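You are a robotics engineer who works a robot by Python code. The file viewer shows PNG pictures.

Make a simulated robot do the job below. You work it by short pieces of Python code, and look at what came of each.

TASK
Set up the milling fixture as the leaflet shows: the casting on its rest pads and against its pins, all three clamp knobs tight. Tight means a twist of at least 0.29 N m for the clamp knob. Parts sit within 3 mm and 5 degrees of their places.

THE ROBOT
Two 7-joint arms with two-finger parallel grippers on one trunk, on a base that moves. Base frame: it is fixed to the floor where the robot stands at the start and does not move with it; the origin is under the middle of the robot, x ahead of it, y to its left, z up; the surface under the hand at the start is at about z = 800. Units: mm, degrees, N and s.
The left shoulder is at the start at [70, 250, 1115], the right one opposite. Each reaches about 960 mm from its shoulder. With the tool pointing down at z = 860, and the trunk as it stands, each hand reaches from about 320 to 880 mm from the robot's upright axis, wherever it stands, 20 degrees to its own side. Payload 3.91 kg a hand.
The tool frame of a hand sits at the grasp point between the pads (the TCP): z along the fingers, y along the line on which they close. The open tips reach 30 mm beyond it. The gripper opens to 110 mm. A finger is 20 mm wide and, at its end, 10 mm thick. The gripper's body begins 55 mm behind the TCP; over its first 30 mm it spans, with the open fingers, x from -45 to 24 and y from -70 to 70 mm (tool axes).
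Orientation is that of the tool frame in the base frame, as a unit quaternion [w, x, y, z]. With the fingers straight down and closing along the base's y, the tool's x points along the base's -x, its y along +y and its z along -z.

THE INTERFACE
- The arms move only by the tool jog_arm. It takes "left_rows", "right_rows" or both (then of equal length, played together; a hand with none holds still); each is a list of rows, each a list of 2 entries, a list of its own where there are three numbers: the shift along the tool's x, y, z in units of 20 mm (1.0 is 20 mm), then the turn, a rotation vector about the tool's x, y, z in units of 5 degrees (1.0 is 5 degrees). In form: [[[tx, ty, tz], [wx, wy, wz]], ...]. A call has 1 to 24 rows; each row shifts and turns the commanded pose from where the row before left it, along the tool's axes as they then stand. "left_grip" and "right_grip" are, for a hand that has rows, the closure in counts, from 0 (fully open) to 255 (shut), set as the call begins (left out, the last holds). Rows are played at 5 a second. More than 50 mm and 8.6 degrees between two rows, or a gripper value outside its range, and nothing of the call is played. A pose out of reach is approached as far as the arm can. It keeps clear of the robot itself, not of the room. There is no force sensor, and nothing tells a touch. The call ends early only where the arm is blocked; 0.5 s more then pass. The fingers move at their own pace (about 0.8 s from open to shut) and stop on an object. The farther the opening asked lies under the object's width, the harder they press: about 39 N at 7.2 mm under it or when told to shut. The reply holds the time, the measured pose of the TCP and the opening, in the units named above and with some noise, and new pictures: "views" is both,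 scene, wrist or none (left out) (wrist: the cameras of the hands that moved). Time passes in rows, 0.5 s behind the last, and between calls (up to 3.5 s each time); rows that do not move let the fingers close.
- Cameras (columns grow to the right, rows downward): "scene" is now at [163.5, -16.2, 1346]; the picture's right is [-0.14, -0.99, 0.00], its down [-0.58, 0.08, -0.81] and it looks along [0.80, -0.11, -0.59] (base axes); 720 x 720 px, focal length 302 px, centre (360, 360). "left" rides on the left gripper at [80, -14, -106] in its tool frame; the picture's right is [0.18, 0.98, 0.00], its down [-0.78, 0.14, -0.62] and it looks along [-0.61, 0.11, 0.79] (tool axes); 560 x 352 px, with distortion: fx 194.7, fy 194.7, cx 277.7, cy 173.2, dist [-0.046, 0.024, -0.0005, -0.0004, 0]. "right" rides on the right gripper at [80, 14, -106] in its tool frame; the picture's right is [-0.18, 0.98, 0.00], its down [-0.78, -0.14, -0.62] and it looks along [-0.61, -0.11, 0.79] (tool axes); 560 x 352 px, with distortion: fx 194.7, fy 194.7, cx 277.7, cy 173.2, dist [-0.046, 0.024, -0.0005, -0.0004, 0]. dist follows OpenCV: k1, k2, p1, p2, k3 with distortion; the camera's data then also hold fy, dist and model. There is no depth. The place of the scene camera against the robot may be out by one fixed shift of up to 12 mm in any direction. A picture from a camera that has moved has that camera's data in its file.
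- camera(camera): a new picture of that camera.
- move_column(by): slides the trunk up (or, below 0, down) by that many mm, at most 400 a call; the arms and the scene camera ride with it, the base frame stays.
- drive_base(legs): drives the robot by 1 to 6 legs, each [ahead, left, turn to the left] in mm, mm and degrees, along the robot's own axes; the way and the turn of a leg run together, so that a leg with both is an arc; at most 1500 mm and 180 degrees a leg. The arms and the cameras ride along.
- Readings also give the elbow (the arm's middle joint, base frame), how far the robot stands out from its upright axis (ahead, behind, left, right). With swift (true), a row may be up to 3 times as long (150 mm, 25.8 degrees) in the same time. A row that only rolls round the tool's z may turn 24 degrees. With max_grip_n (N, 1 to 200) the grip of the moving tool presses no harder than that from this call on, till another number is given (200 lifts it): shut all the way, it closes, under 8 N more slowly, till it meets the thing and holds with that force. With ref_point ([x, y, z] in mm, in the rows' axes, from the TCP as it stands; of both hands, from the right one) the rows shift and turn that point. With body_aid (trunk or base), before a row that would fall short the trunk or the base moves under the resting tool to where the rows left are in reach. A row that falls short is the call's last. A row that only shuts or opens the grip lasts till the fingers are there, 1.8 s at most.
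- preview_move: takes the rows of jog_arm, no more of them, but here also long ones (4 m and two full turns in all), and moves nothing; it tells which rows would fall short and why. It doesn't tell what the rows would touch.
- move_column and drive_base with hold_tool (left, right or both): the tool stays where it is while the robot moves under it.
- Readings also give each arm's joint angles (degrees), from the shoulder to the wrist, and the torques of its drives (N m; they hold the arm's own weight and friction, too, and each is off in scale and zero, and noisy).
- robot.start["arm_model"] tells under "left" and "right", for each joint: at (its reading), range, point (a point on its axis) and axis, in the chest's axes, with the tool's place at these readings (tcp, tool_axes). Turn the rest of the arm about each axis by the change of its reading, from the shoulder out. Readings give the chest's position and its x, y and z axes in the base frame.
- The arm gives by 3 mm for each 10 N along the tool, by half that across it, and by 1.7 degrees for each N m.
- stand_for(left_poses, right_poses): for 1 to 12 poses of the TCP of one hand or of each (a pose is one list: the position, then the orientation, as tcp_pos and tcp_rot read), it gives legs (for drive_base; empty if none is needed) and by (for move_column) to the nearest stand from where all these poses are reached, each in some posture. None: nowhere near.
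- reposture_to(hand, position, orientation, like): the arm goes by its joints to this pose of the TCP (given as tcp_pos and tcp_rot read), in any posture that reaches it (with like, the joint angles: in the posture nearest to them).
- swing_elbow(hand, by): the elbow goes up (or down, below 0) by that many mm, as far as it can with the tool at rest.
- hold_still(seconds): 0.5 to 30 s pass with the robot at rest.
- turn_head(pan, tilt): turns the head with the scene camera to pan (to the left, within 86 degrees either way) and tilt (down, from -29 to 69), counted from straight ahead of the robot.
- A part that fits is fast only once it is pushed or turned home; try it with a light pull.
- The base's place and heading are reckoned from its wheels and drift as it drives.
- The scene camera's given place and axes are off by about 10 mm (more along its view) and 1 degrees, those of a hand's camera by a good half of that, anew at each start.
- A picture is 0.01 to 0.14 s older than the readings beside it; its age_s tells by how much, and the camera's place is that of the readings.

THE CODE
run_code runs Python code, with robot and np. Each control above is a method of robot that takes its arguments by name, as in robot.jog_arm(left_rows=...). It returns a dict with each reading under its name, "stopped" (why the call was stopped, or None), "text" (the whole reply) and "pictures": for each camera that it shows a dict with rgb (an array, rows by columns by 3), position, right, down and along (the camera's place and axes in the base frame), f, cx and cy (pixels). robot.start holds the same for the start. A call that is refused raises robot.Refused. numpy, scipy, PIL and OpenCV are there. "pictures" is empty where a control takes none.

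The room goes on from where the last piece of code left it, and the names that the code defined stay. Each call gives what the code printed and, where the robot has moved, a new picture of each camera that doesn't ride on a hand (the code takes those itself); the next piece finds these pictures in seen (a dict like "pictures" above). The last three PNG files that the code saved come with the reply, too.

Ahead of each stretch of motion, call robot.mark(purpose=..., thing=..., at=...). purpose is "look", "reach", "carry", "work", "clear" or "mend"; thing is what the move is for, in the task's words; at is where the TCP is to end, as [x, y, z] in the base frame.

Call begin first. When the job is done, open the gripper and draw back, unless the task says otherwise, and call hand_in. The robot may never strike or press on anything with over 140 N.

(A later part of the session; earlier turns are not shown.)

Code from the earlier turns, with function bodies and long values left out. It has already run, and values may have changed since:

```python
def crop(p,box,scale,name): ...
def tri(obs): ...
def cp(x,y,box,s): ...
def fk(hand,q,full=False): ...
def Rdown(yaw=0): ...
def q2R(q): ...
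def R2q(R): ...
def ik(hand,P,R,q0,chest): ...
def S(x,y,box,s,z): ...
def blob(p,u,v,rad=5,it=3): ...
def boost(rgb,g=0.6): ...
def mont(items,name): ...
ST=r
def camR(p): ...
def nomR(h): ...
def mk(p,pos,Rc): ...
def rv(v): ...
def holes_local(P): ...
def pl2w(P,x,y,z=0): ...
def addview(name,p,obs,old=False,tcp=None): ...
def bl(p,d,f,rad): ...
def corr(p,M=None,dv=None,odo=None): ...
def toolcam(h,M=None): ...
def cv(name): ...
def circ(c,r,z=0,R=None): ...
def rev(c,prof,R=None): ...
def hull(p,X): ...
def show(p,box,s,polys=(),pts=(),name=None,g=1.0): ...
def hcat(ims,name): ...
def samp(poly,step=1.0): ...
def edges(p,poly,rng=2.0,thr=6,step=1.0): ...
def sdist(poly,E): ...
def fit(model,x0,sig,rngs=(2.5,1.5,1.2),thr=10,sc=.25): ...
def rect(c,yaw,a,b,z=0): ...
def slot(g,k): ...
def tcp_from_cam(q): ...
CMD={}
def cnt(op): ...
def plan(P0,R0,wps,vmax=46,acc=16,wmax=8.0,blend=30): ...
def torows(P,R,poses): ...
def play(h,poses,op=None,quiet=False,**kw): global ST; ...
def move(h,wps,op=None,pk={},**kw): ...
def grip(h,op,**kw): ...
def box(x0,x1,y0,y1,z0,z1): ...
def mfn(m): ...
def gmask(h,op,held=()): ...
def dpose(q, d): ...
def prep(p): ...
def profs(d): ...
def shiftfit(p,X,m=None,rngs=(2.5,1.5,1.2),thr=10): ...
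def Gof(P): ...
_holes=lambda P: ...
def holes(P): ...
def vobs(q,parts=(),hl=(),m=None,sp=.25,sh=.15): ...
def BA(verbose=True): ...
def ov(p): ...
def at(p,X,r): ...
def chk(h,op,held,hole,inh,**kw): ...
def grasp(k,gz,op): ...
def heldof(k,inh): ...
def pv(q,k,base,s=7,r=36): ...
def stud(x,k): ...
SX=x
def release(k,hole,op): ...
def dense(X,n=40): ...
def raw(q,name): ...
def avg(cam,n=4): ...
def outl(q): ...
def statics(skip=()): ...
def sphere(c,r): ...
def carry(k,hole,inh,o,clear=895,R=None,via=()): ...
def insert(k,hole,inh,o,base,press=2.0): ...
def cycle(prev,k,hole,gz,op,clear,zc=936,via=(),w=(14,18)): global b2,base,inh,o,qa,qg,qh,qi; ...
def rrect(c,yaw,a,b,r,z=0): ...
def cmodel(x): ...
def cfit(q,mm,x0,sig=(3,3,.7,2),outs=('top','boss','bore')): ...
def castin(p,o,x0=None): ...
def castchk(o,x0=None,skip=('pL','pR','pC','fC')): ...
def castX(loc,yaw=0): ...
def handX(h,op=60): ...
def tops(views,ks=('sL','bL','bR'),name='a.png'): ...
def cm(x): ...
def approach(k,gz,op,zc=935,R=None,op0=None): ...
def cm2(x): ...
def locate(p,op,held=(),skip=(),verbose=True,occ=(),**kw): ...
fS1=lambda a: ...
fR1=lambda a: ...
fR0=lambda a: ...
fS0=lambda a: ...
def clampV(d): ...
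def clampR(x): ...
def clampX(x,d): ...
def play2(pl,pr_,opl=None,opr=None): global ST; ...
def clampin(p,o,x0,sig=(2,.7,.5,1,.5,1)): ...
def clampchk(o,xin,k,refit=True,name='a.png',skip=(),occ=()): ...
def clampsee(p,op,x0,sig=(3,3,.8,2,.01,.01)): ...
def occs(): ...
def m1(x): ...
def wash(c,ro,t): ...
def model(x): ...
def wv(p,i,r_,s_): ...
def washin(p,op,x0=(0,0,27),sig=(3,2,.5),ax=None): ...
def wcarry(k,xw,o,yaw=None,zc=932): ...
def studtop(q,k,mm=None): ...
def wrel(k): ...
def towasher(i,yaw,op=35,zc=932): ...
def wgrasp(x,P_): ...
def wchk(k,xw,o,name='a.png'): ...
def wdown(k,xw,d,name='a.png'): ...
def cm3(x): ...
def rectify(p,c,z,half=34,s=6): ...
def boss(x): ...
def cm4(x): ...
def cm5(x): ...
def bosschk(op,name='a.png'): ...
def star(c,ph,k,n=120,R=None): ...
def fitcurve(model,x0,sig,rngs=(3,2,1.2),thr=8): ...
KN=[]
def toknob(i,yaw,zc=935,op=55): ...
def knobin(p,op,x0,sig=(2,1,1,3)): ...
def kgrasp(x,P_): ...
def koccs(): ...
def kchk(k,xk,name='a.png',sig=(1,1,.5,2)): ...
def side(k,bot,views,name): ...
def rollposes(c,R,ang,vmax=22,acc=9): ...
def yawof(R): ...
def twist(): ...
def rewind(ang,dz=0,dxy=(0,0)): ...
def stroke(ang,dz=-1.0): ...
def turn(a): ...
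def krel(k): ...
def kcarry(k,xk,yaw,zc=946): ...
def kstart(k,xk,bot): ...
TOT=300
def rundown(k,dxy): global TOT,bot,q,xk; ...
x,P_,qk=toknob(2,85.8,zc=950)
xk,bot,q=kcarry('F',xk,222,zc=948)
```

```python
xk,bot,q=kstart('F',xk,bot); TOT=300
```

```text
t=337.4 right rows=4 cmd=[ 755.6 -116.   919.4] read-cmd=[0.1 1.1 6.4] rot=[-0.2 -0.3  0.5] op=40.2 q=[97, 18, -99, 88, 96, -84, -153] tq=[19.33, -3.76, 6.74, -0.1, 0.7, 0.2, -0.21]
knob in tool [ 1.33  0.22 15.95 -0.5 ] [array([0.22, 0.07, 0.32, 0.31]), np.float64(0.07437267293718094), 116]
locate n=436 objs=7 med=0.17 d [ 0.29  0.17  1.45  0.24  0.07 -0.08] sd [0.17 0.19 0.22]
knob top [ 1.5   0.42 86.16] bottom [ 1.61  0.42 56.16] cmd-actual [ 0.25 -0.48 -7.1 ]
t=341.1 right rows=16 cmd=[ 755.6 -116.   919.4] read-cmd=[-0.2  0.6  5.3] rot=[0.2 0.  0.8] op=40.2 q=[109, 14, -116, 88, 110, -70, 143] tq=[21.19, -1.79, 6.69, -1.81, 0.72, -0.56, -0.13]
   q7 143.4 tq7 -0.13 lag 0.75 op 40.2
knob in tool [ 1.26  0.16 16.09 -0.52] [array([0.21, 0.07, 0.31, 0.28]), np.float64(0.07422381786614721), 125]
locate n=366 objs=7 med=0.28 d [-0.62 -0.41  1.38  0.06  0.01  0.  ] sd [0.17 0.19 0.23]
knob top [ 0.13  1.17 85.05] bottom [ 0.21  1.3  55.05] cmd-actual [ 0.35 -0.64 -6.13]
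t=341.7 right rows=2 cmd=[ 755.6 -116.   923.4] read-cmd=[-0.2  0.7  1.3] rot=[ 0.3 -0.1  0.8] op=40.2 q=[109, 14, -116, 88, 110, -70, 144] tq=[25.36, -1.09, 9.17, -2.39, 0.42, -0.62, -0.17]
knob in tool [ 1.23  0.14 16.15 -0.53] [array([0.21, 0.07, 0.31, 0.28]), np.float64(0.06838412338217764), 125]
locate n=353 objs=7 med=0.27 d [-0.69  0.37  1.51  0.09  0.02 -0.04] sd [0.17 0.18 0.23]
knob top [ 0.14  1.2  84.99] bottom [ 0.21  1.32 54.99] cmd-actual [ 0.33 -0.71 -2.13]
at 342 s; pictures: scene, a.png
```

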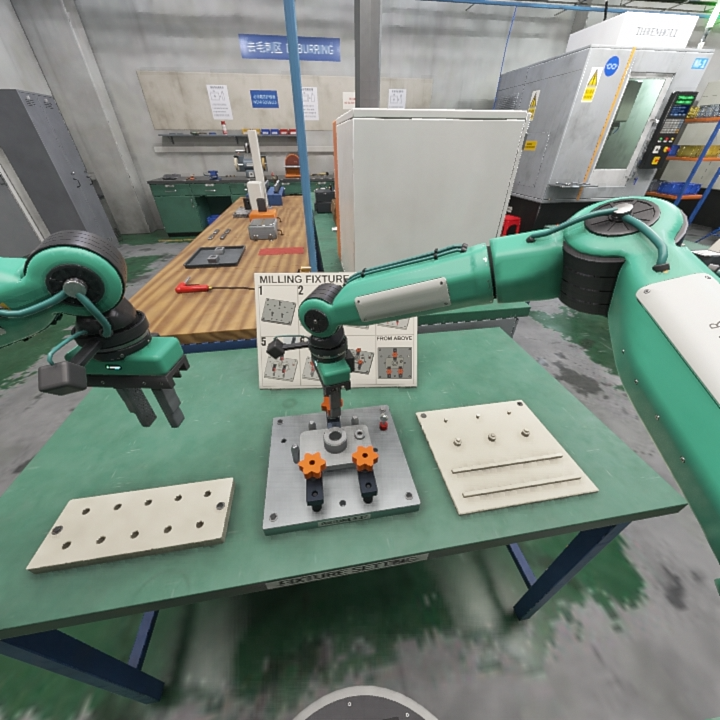

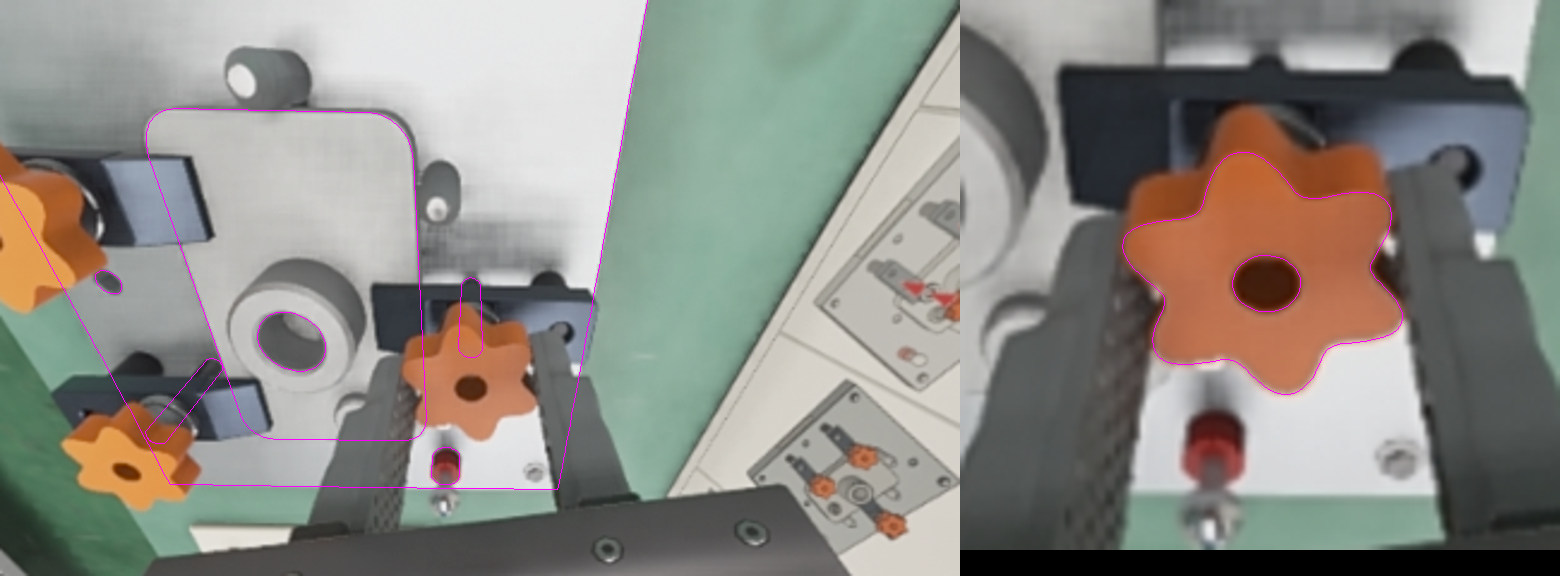

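```python
def rundown(k,dxy,dz0):
    global TOT,xk,bot,q
    for i in range(3):
        rewind(300,dz=dz0 if i==0 else 0,dxy=dxy if i==0 else (0,0))
        stroke(300,dz=-1.25); TOT+=300
        xk,bot,q=kchk(k,np.r_[0.5,0,16.8,0],sig=(1.5,1,1,3),name=None)
        assert ST['right_joint torques'][6]<0.05 and abs(xk[3])<3
    rewind(300); stroke(258,dz=-1.1); TOT+=258; used=258
    t=ST['right_joint torques'][6]+0.16
    while t<0.52 and used<=305 and ST['right_opening']<41:
        a=25 if t<0.15 else float(np.clip((0.64-t)/0.016,6,25))
        a=min(a,312-used); t=turn(a); used+=a; TOT+=a; print(TOT,round(t,2))
    xk,bot,q=kchk(k,np.r_[0.5,0,16.8,0],sig=(1.5,1,1,8))
rundown('F',(-0.4,0),-1.6)
```

```text
t=345.6 right rows=16 cmd=[ 755.2 -116.   921.8] read-cmd=[-0.8  3.4  1.8] rot=[-0.1  0.2  1.1] op=55.0 q=[96, 18, -98, 88, 96, -84, -154] tq=[24.25, -2.14, 9.27, -1.53, -0.11, -0.21, -0.17]
t=350.1 right rows=18 cmd=[ 755.2 -116.   920.6] read-cmd=[1.1 0.3 2.4] rot=[-0.1 -0.2  0.7] op=40.5 q=[109, 14, -116, 88, 110, -70, 144] tq=[23.73, -1.68, 9.16, -2.19, 0.69, -0.15, -0.18]
   q7 143.9 tq7 -0.18 lag 0.66 op 40.5
knob in tool [ 1.49  0.09 16.24 -0.33] [array([0.24, 0.07, 0.36, 0.28]), np.float64(0.07325423692239075), 126]
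locate n=370 objs=7 med=0.28 d [-1.85  0.24 -0.09  0.11 -0.05 -0.07] sd [0.17 0.18 0.23]
knob top [ 0.28  1.03 83.38] bottom [ 0.37  1.01 53.38] cmd-actual [-0.3  -0.37 -3.47]
t=353.9 right rows=16 cmd=[ 755.2 -116.   920.6] read-cmd=[-0.7  2.2  1.8] rot=[-0.2 -0.1  0.8] op=54.5 q=[96, 18, -98, 88, 95, -84, -153] tq=[24.67, -1.71, 8.65, -1.74, -0.27, -0.18, -0.14]
t=358.5 right rows=18 cmd=[ 755.2 -116.   919.3] read-cmd=[1.4 1.1 2.6] rot=[-0.1 -0.1  0.8] op=40.2 q=[108, 14, -115, 88, 109, -71, 144] tq=[24.06, -2.53, 8.38, -0.52, 0.92, -0.58, -0.15]
   q7 144.0 tq7 -0.15 lag 0.75 op 40.2
knob in tool [ 1.4   0.13 15.95 -0.36] [array([0.25, 0.07, 0.37, 0.28]), np.float64(0.07427388099467158), 125]
locate n=373 objs=7 med=0.23 d [-0.09 -0.43  0.68  0.04 -0.05  0.01] sd [0.17 0.18 0.23]
knob top [ 0.17  0.82 81.98] bottom [ 0.27  0.82 51.98] cmd-actual [-0.13 -0.21 -3.03]
t=362.4 right rows=16 cmd=[ 755.2 -116.   919.3] read-cmd=[1.2 1.3 3.2] rot=[0.2 0.1 0.8] op=55.0 q=[95, 18, -98, 88, 95, -84, -153] tq=[24.14, -1.62, 8.94, -1.52, -0.17, -0.03, -0.18]
t=367.1 right rows=18 cmd=[ 755.2 -116.   918.1] read-cmd=[1.1 1.5 2.1] rot=[-0.2 -0.   0.7] op=39.9 q=[108, 15, -114, 88, 108, -72, 144] tq=[23.52, -2.19, 7.83, -1.52, 0.57, -0.52, -0.09]
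   q7 144.2 tq7 -0.09 lag 0.66 op 39.9
knob in tool [ 1.26  0.06 16.32 -0.25] [array([0.25, 0.08, 0.37, 0.29]), np.float64(0.07140583446498225), 124]
locate n=375 objs=7 med=0.29 d [-0.2  -0.93  1.91  0.06 -0.04  0.02] sd [0.16 0.18 0.23]
knob top [ 0.13  0.84 80.71] bottom [ 0.15  0.82 50.71] cmd-actual [-0.17 -0.4  -3.38]
t=370.9 right rows=16 cmd=[ 755.2 -116.   918.1] read-cmd=[-0.9  1.6  4.2] rot=[0.  0.  0.8] op=55.1 q=[96, 18, -98, 88, 96, -84, -153] tq=[24.21, -1.47, 8.64, -1.79, -0.15, -0.16, -0.2]
t=375.3 right rows=16 cmd=[ 755.2 -116.   917. ] read-cmd=[ 1.6 -0.2  3.9] rot=[ 0.  -0.3  1. ] op=40.4 q=[104, 16, -110, 88, 104, -75, 103] tq=[23.82, -2.1, 8.14, -0.77, 0.99, -0.36, 0.0]
   q7 103.1 tq7 0.0 lag 0.98 op 40.4
   q7 126.8 tq7 0.5 lag 2.02 op 40.9
1483.0 0.66
knob in tool [ 1.44  0.16 17.03  0.92] [array([0.25, 0.07, 0.37, 0.28]), np.float64(0.07295429120709959), 126]
locate n=351 objs=6 med=0.29 d [-0.63 -1.03  2.17  0.14 -0.08  0.03] sd [0.16 0.18 0.21]
knob top [-0.28  0.84 79.77] bottom [-0.17  0.84 49.77] cmd-actual [-0.09 -0.32 -4.25]
at 376 s; pictures: scene, a.png
```

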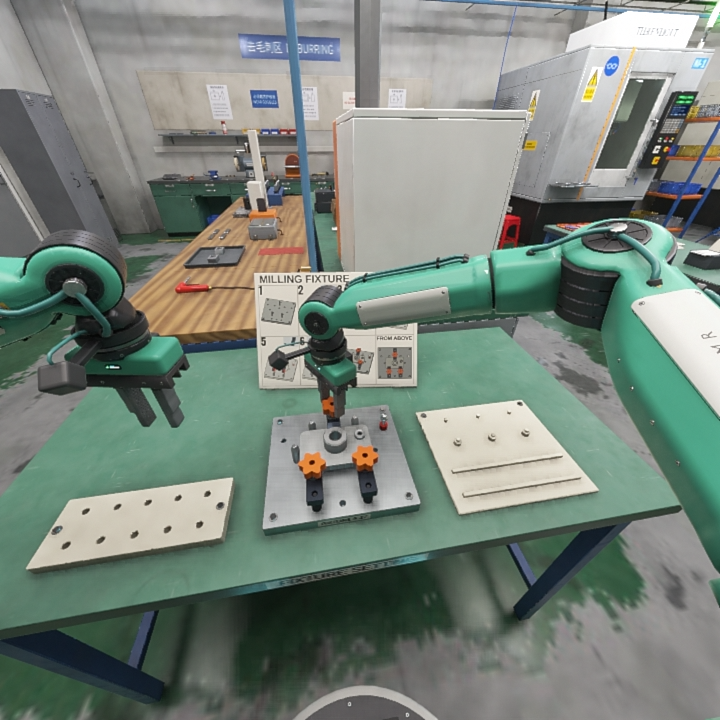

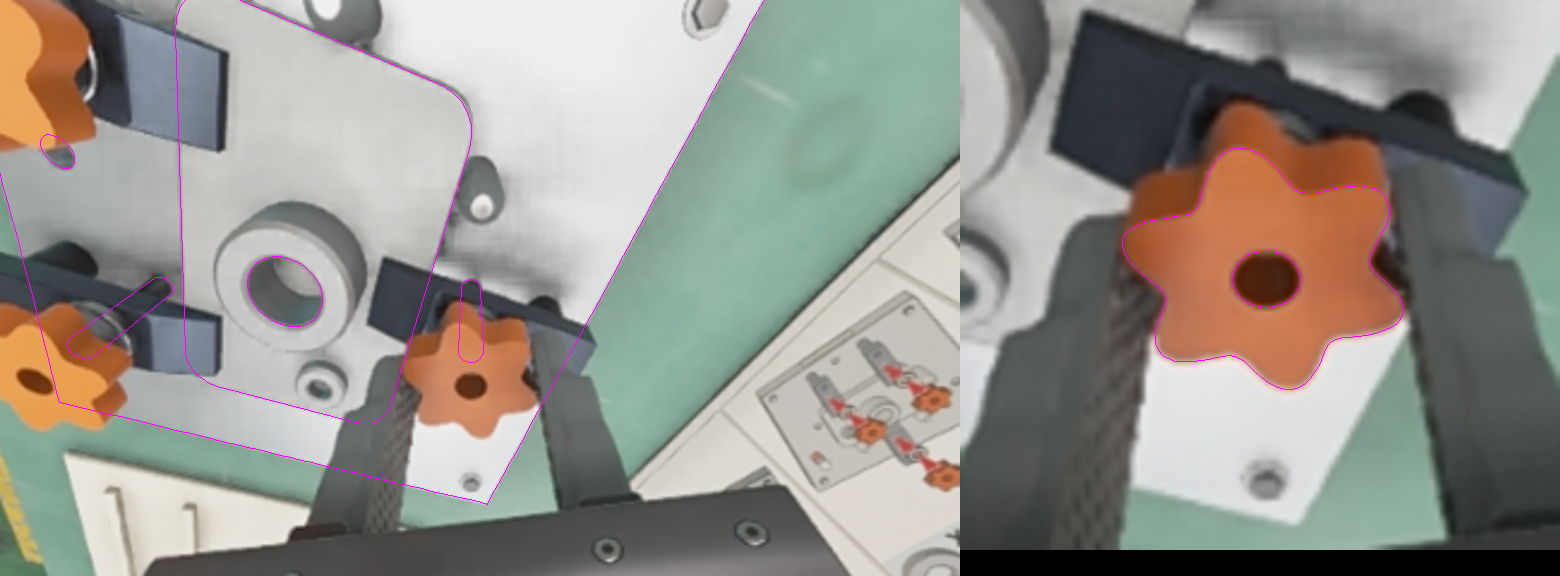

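```python
krel('F')
robot.mark(purpose='clear',thing='milling fixture',at=[700,-320,1040])
c,R=CMD['right']
poses=plan(c,R,[([c[0],c[1],965],R),([700,-320,1040],Rdown(0))],blend=25)
play('right',poses,op=110,max_grip_n=200)
RF=avg('right',6); LF=avg('left',6); SF=avg('scene',6)
rf=locate(RF,110,occ=koccs()); lf=locate(LF,30.6,occ=koccs()); sf_=locate(SF,0,occ=koccs())
crop(SF,(255,330,430,535),6,'a.png')
show(rf,(280,0,560,260),4.5,name='b.png',g=.85)
show(lf,(0,0,240,200),5,name='c.png',g=.85)
```

```text
t=376.9 right rows=1 cmd=[ 755.2 -116.   917. ] read-cmd=[-1.3  1.8  4.5] rot=[-0.4 -0.2  1. ] op=54.3 q=[106, 15, -112, 88, 106, -73, 128] tq=[23.84, -1.04, 7.97, -3.65, -0.05, -0.23, -0.24]
knob in tool [ 0.3   1.18 16.88  2.06] [array([0.21, 0.06, 0.31, 0.23]), np.float64(0.09046646485076298), 164]
locate n=388 objs=7 med=0.29 d [-0.82 -0.36  1.79  0.19 -0.07 -0.07] sd [0.16 0.17 0.21]
knob top [-0.24  1.16 80.05] bottom [-0.17  1.1  50.05] cmd-actual [ 1.33 -1.14 -4.38]
knob angle held -58.13, free -57.94
t=380.1 right rows=12 cmd=[ 700. -320. 1040.] read-cmd=[2.3 0.9 1.8] rot=[0.  0.  0.7] op=110.0 q=[115, 46, -105, 106, 107, -89, 58] tq=[18.89, -5.41, 8.3, -3.42, -0.21, -0.16, -0.18]
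locate n=400 objs=6 med=0.20 d [ 0.31 -0.36  0.55  0.02 -0.05 -0.03] sd [0.44 0.31 0.49]
locate n=860 objs=20 med=0.30 d [ 0.76  1.63  0.55  0.12 -0.1   0.08] sd [0.32 0.23 0.15]
locate n=834 objs=17 med=0.17 d [ 0.07 -0.03  0.31  0.07  0.   -0.03] sd [0.56 0.55 0.49]
at 380 s; pictures: scene, a.png, b.png, c.png
```

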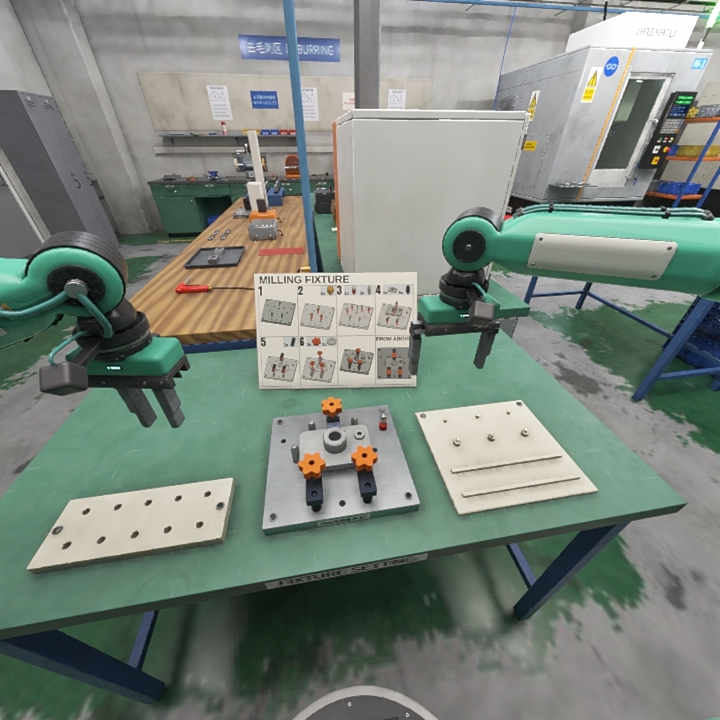

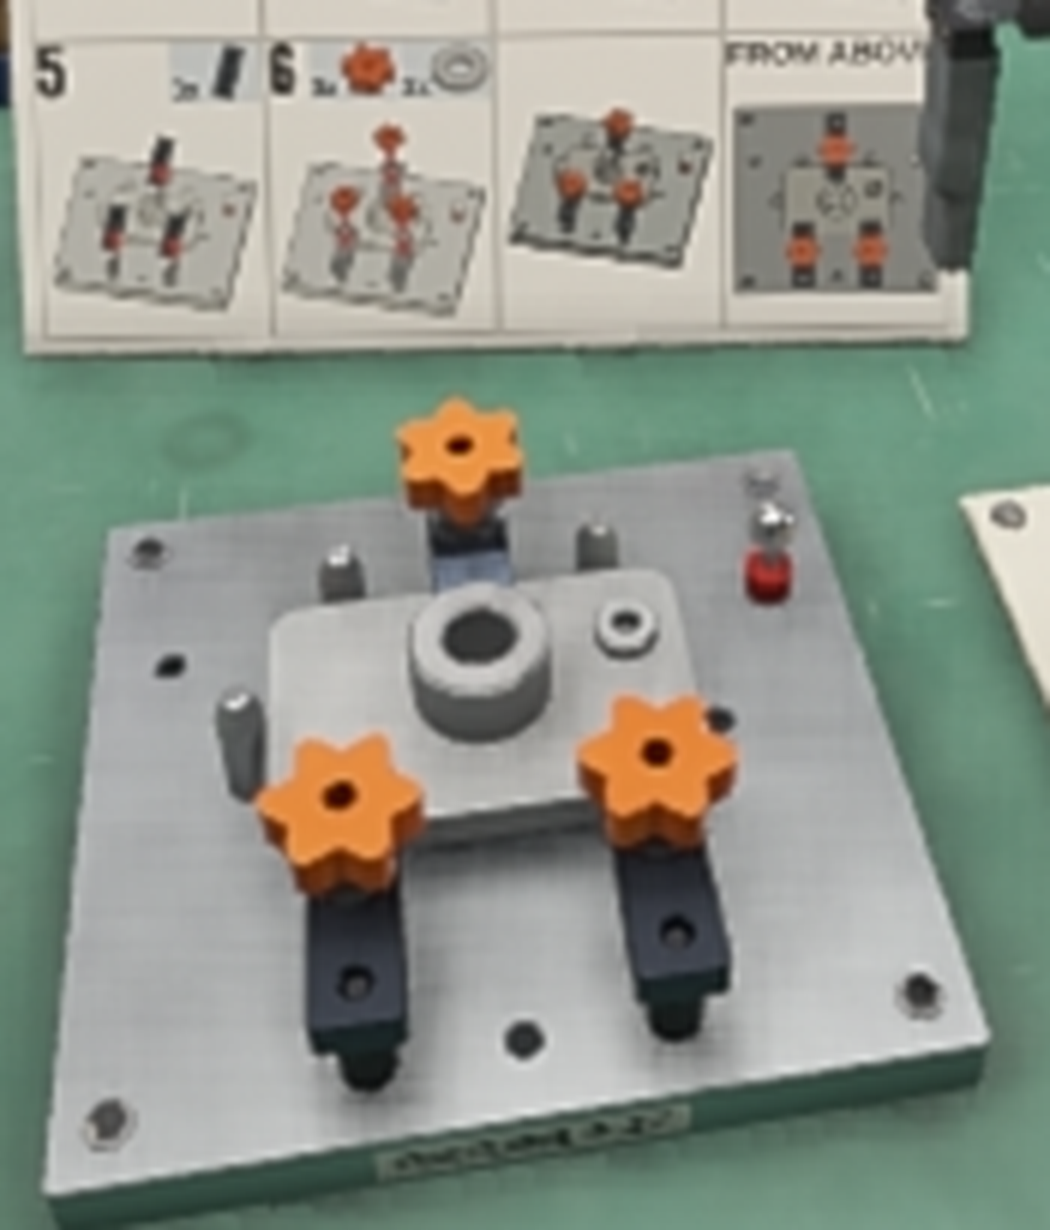

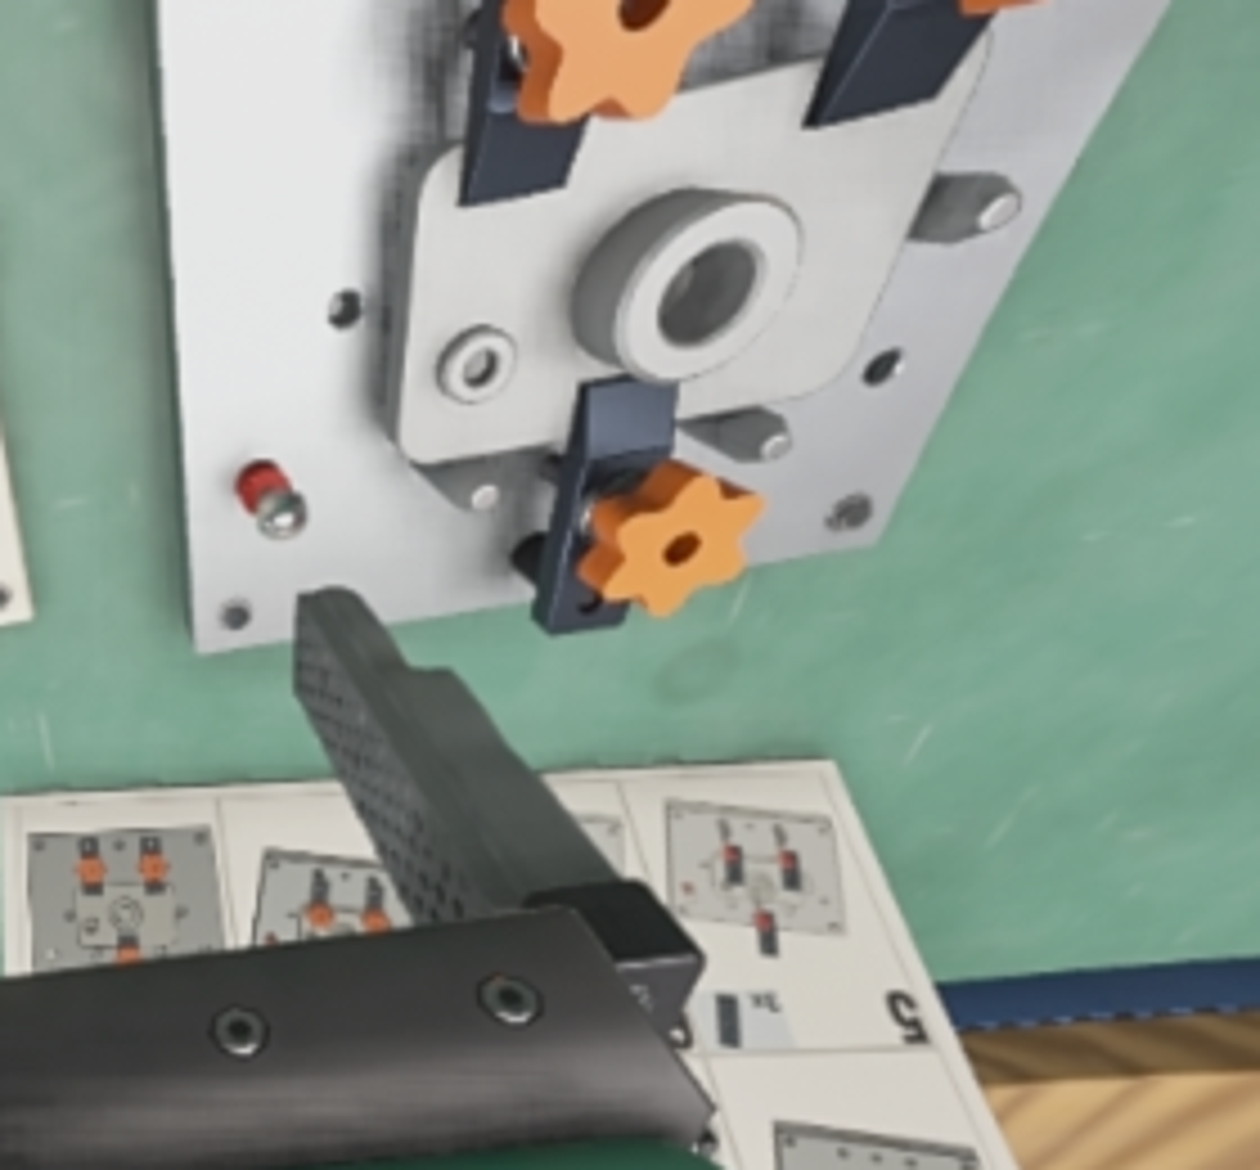

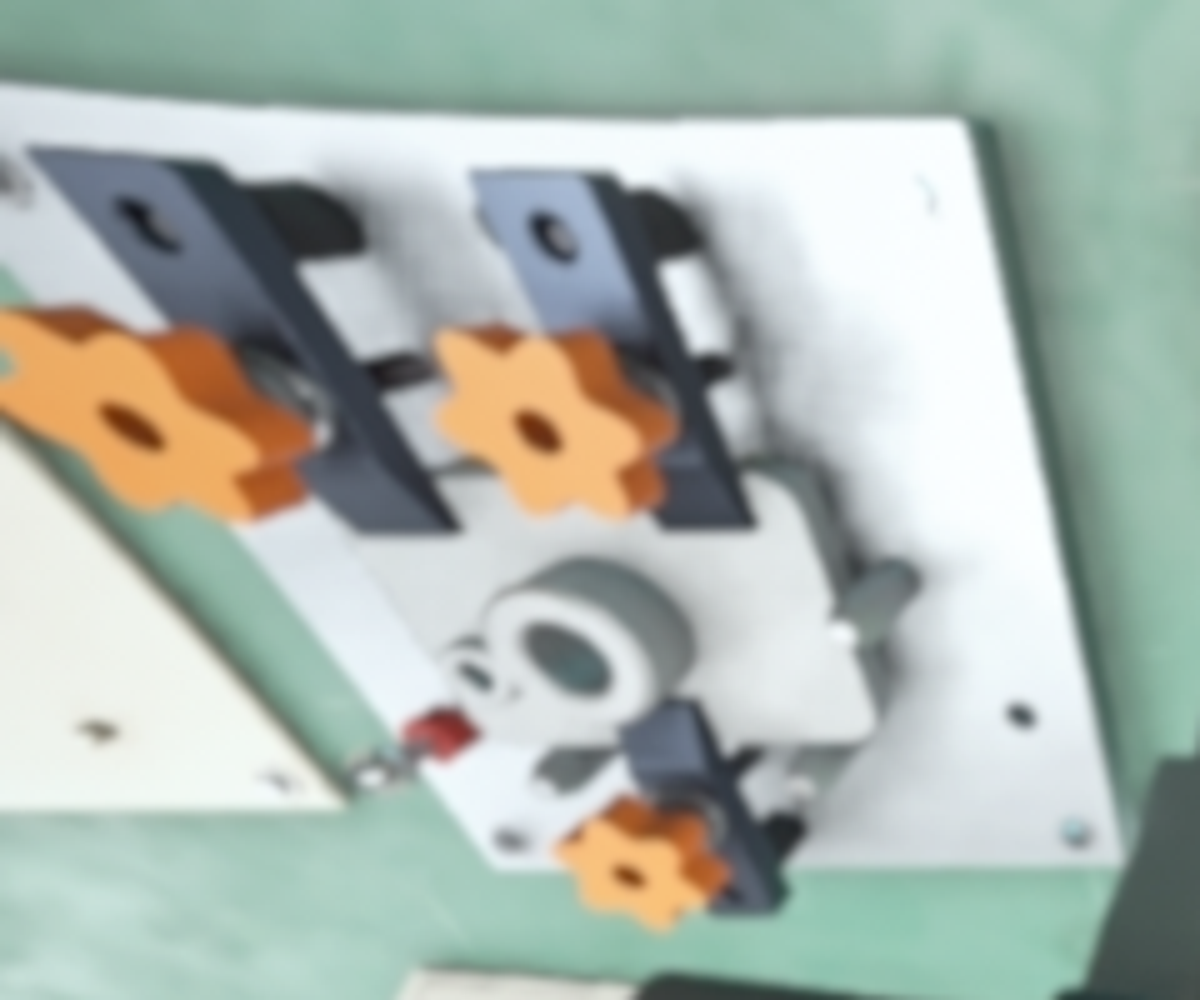

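```python
from PIL import Image
for c in ['scene','left','right']:
    r = robot.camera(camera=c)
    p = r['pictures'][c]
    im = Image.fromarray(np.asarray(p['rgb']).astype('uint8'))
    im = im.resize((im.width*2, im.height*2), Image.LANCZOS)
    im.save(f'final_{c}.png')
print(r['text'])
```

```text
taken
at 380 s; pictures: final_scene.png, final_left.png, final_right.png
```

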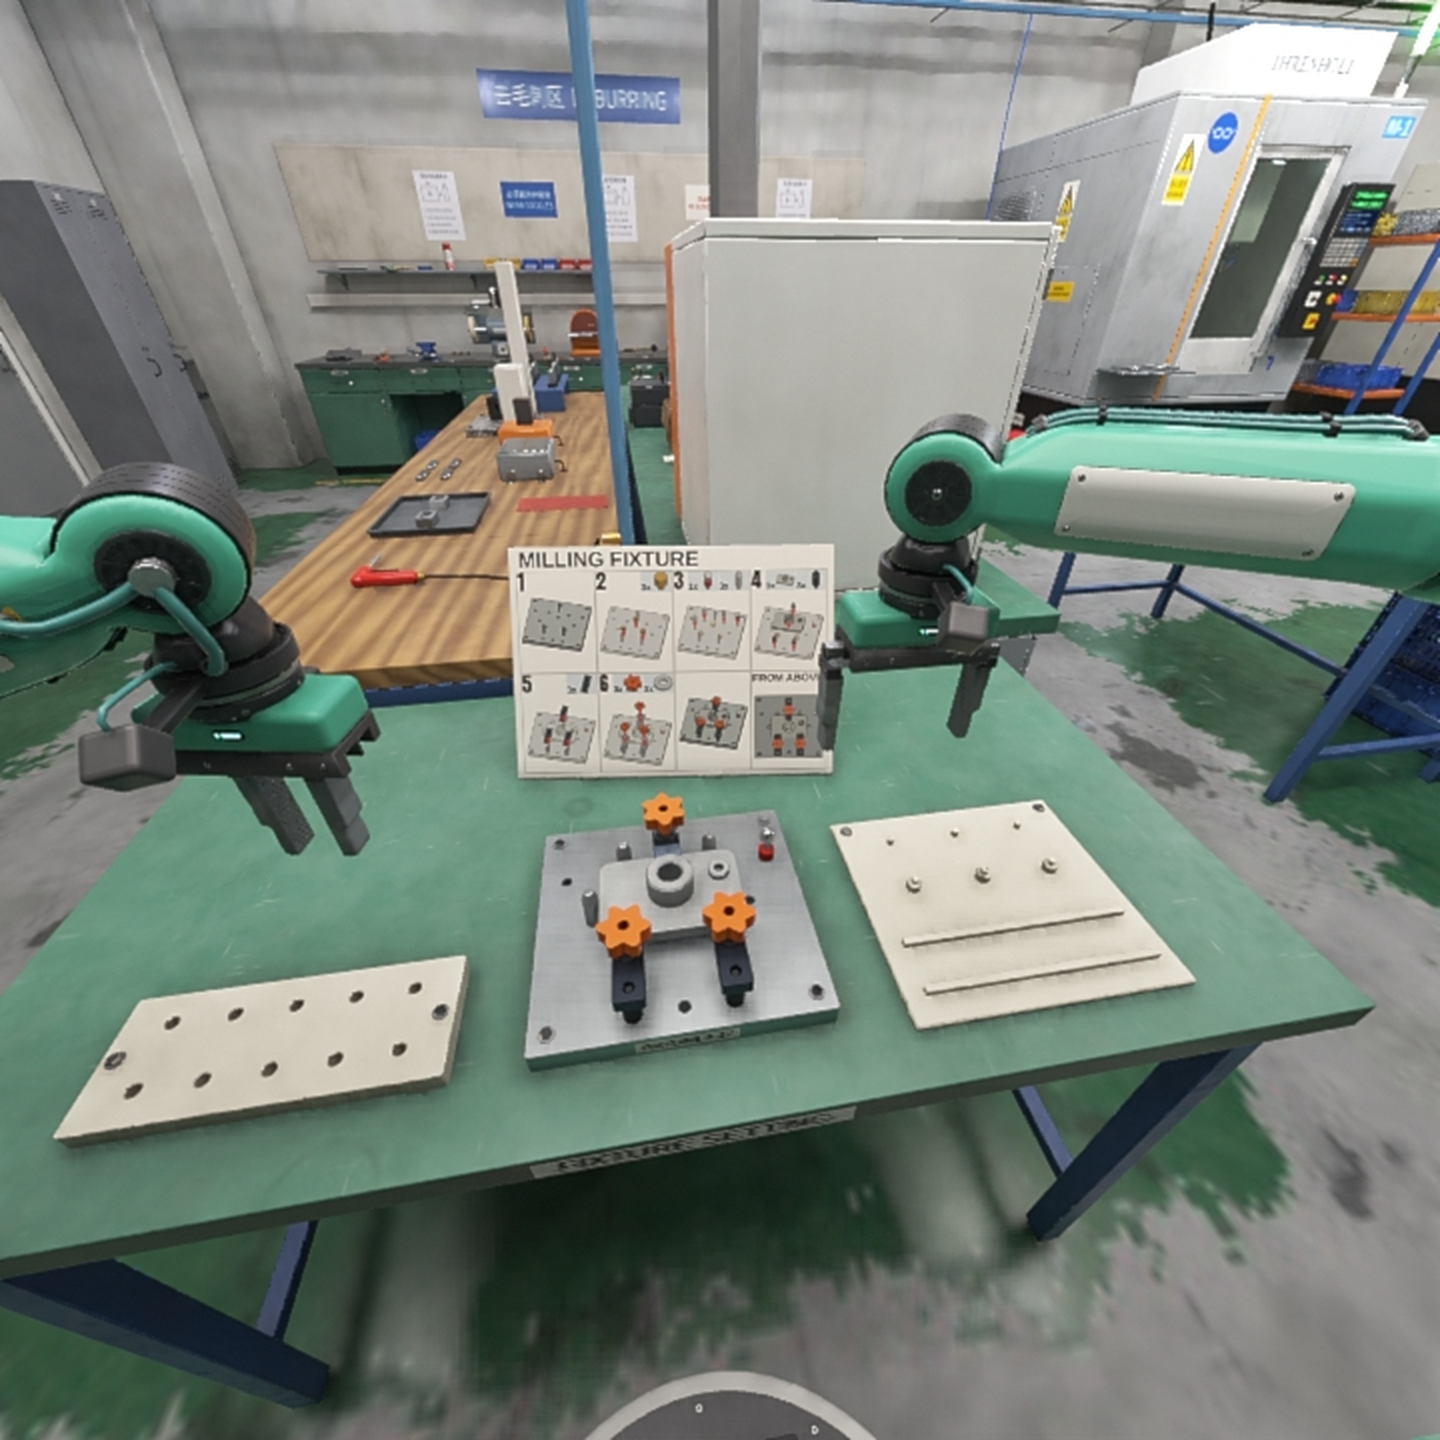

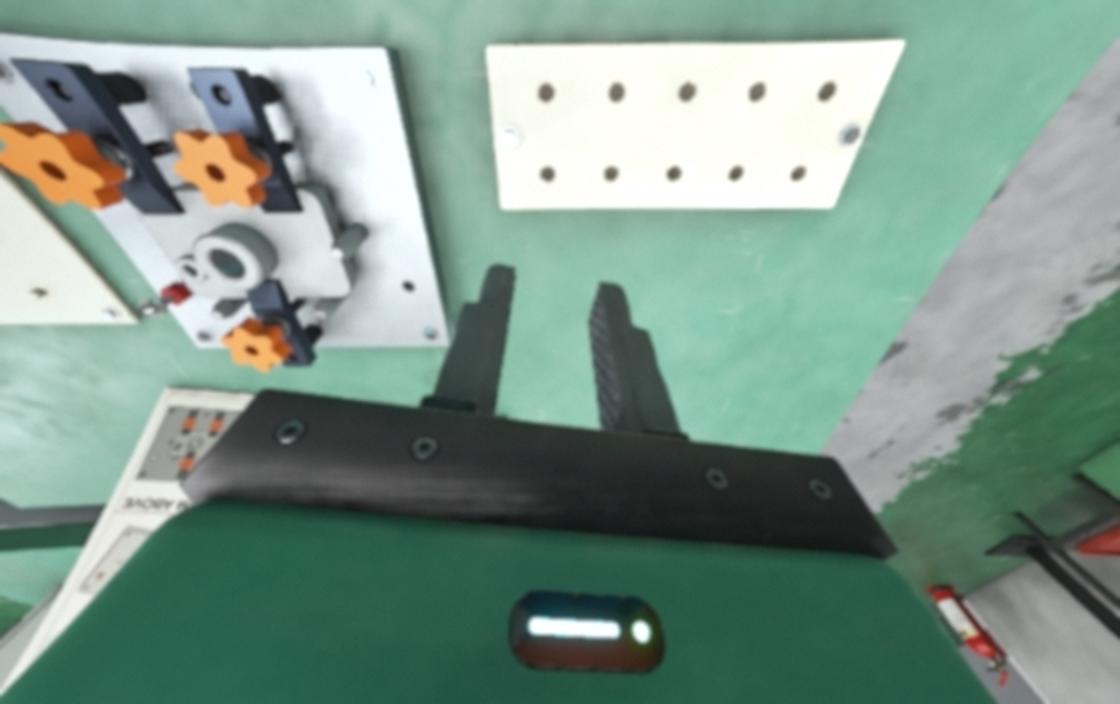

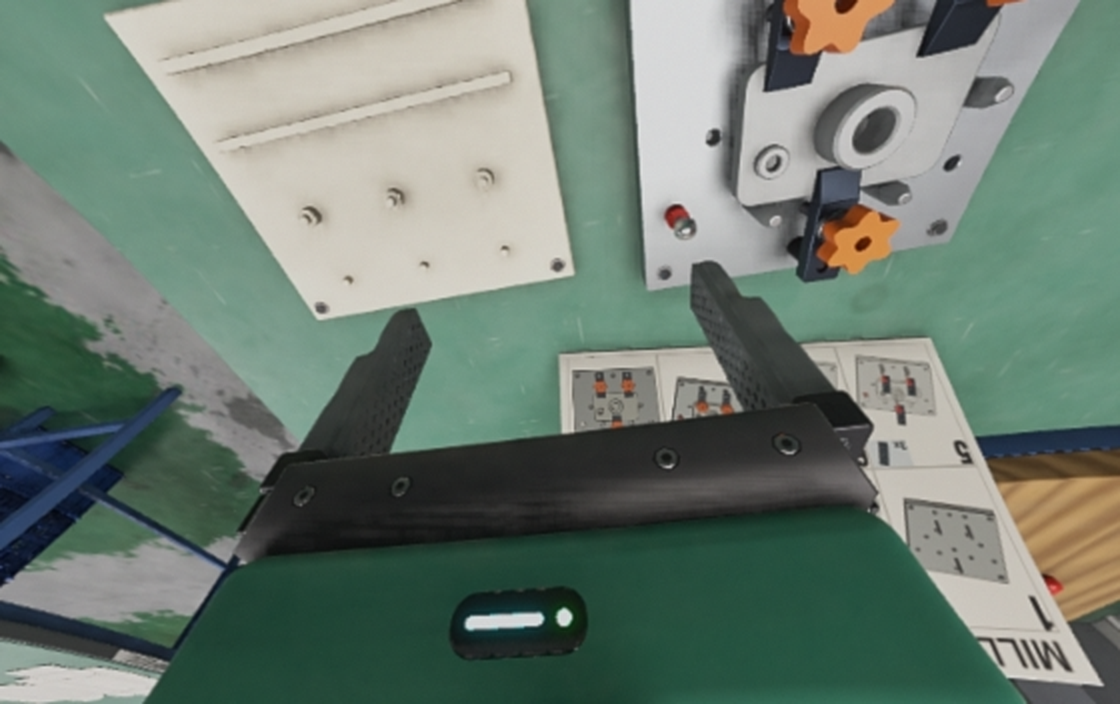

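```python
robot.mark(purpose='clear', thing='milling fixture', at=[640,125,1040])
r = grip('left',110)
print(r['text'] if isinstance(r,dict) and 'text' in r else r)
```

```text
t=380.9 left rows=1 cmd=[ 640.  125. 1040.] read-cmd=[-1.3  1.6  1.1] rot=[0.  0.  0.2] op=110.0 q=[98, 52, -81, 118, -78, 101, -122] tq=[28.61, -1.0, 7.7, -1.43, 0.05, 0.03, 0.09]
t: 380.9
left_tcp_pos: [638.7, 126.6, 1041.1]
left_tcp_rot: [0.0, 0.085, 0.996, 0.0]
left_opening: 110.0
left_joint angles: [97.9, 51.8, -80.6, 117.6, -78.4, 101.4, -122.5]
left_joint torques: [28.61, -1.0, 7.7, -1.43, 0.05, 0.03, 0.09]
left_elbow: [475.6, 454.1, 1155.7]
right_tcp_pos: [702.4, -319.0, 1041.8]
right_tcp_rot: [0.0, -0.006, 1.0, 0.0]
right_opening: 110.0
right_joint angles: [115.2, 45.9, -104.8, 106.4, 107.4, -88.6, 57.5]
right_joint torques: [19.12, -4.97, 8.1, -3.3, -0.13, -0.22, -0.17]
right_elbow: [486.2, -626.4, 1238.0]
left joints allow a turn about the tool's z of: [50.0, -300.0]
trunk travel left (down, up): [-550.0, 390.0]
robot x, y, heading: [144.0, -102.4, 0.4]
stands out: [607.0, 290.0, 625.0, 602.0]
chest position: [151.7, -101.1, 1116.6]
chest axes: [[1.0, 0.0023, -0.0038], [-0.0023, 1.0, -0.0001], [0.0038, 0.0001, 1.0]]
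head pan, tilt: [-8.1, 35.7]
at 381 s; pictures: scene
```

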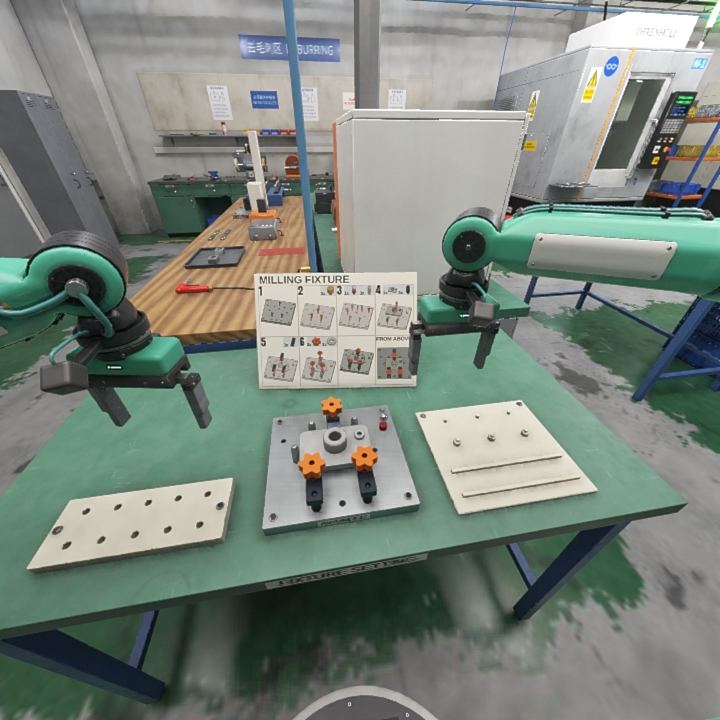

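Request:
hand_in()

```text
Handed in.
```

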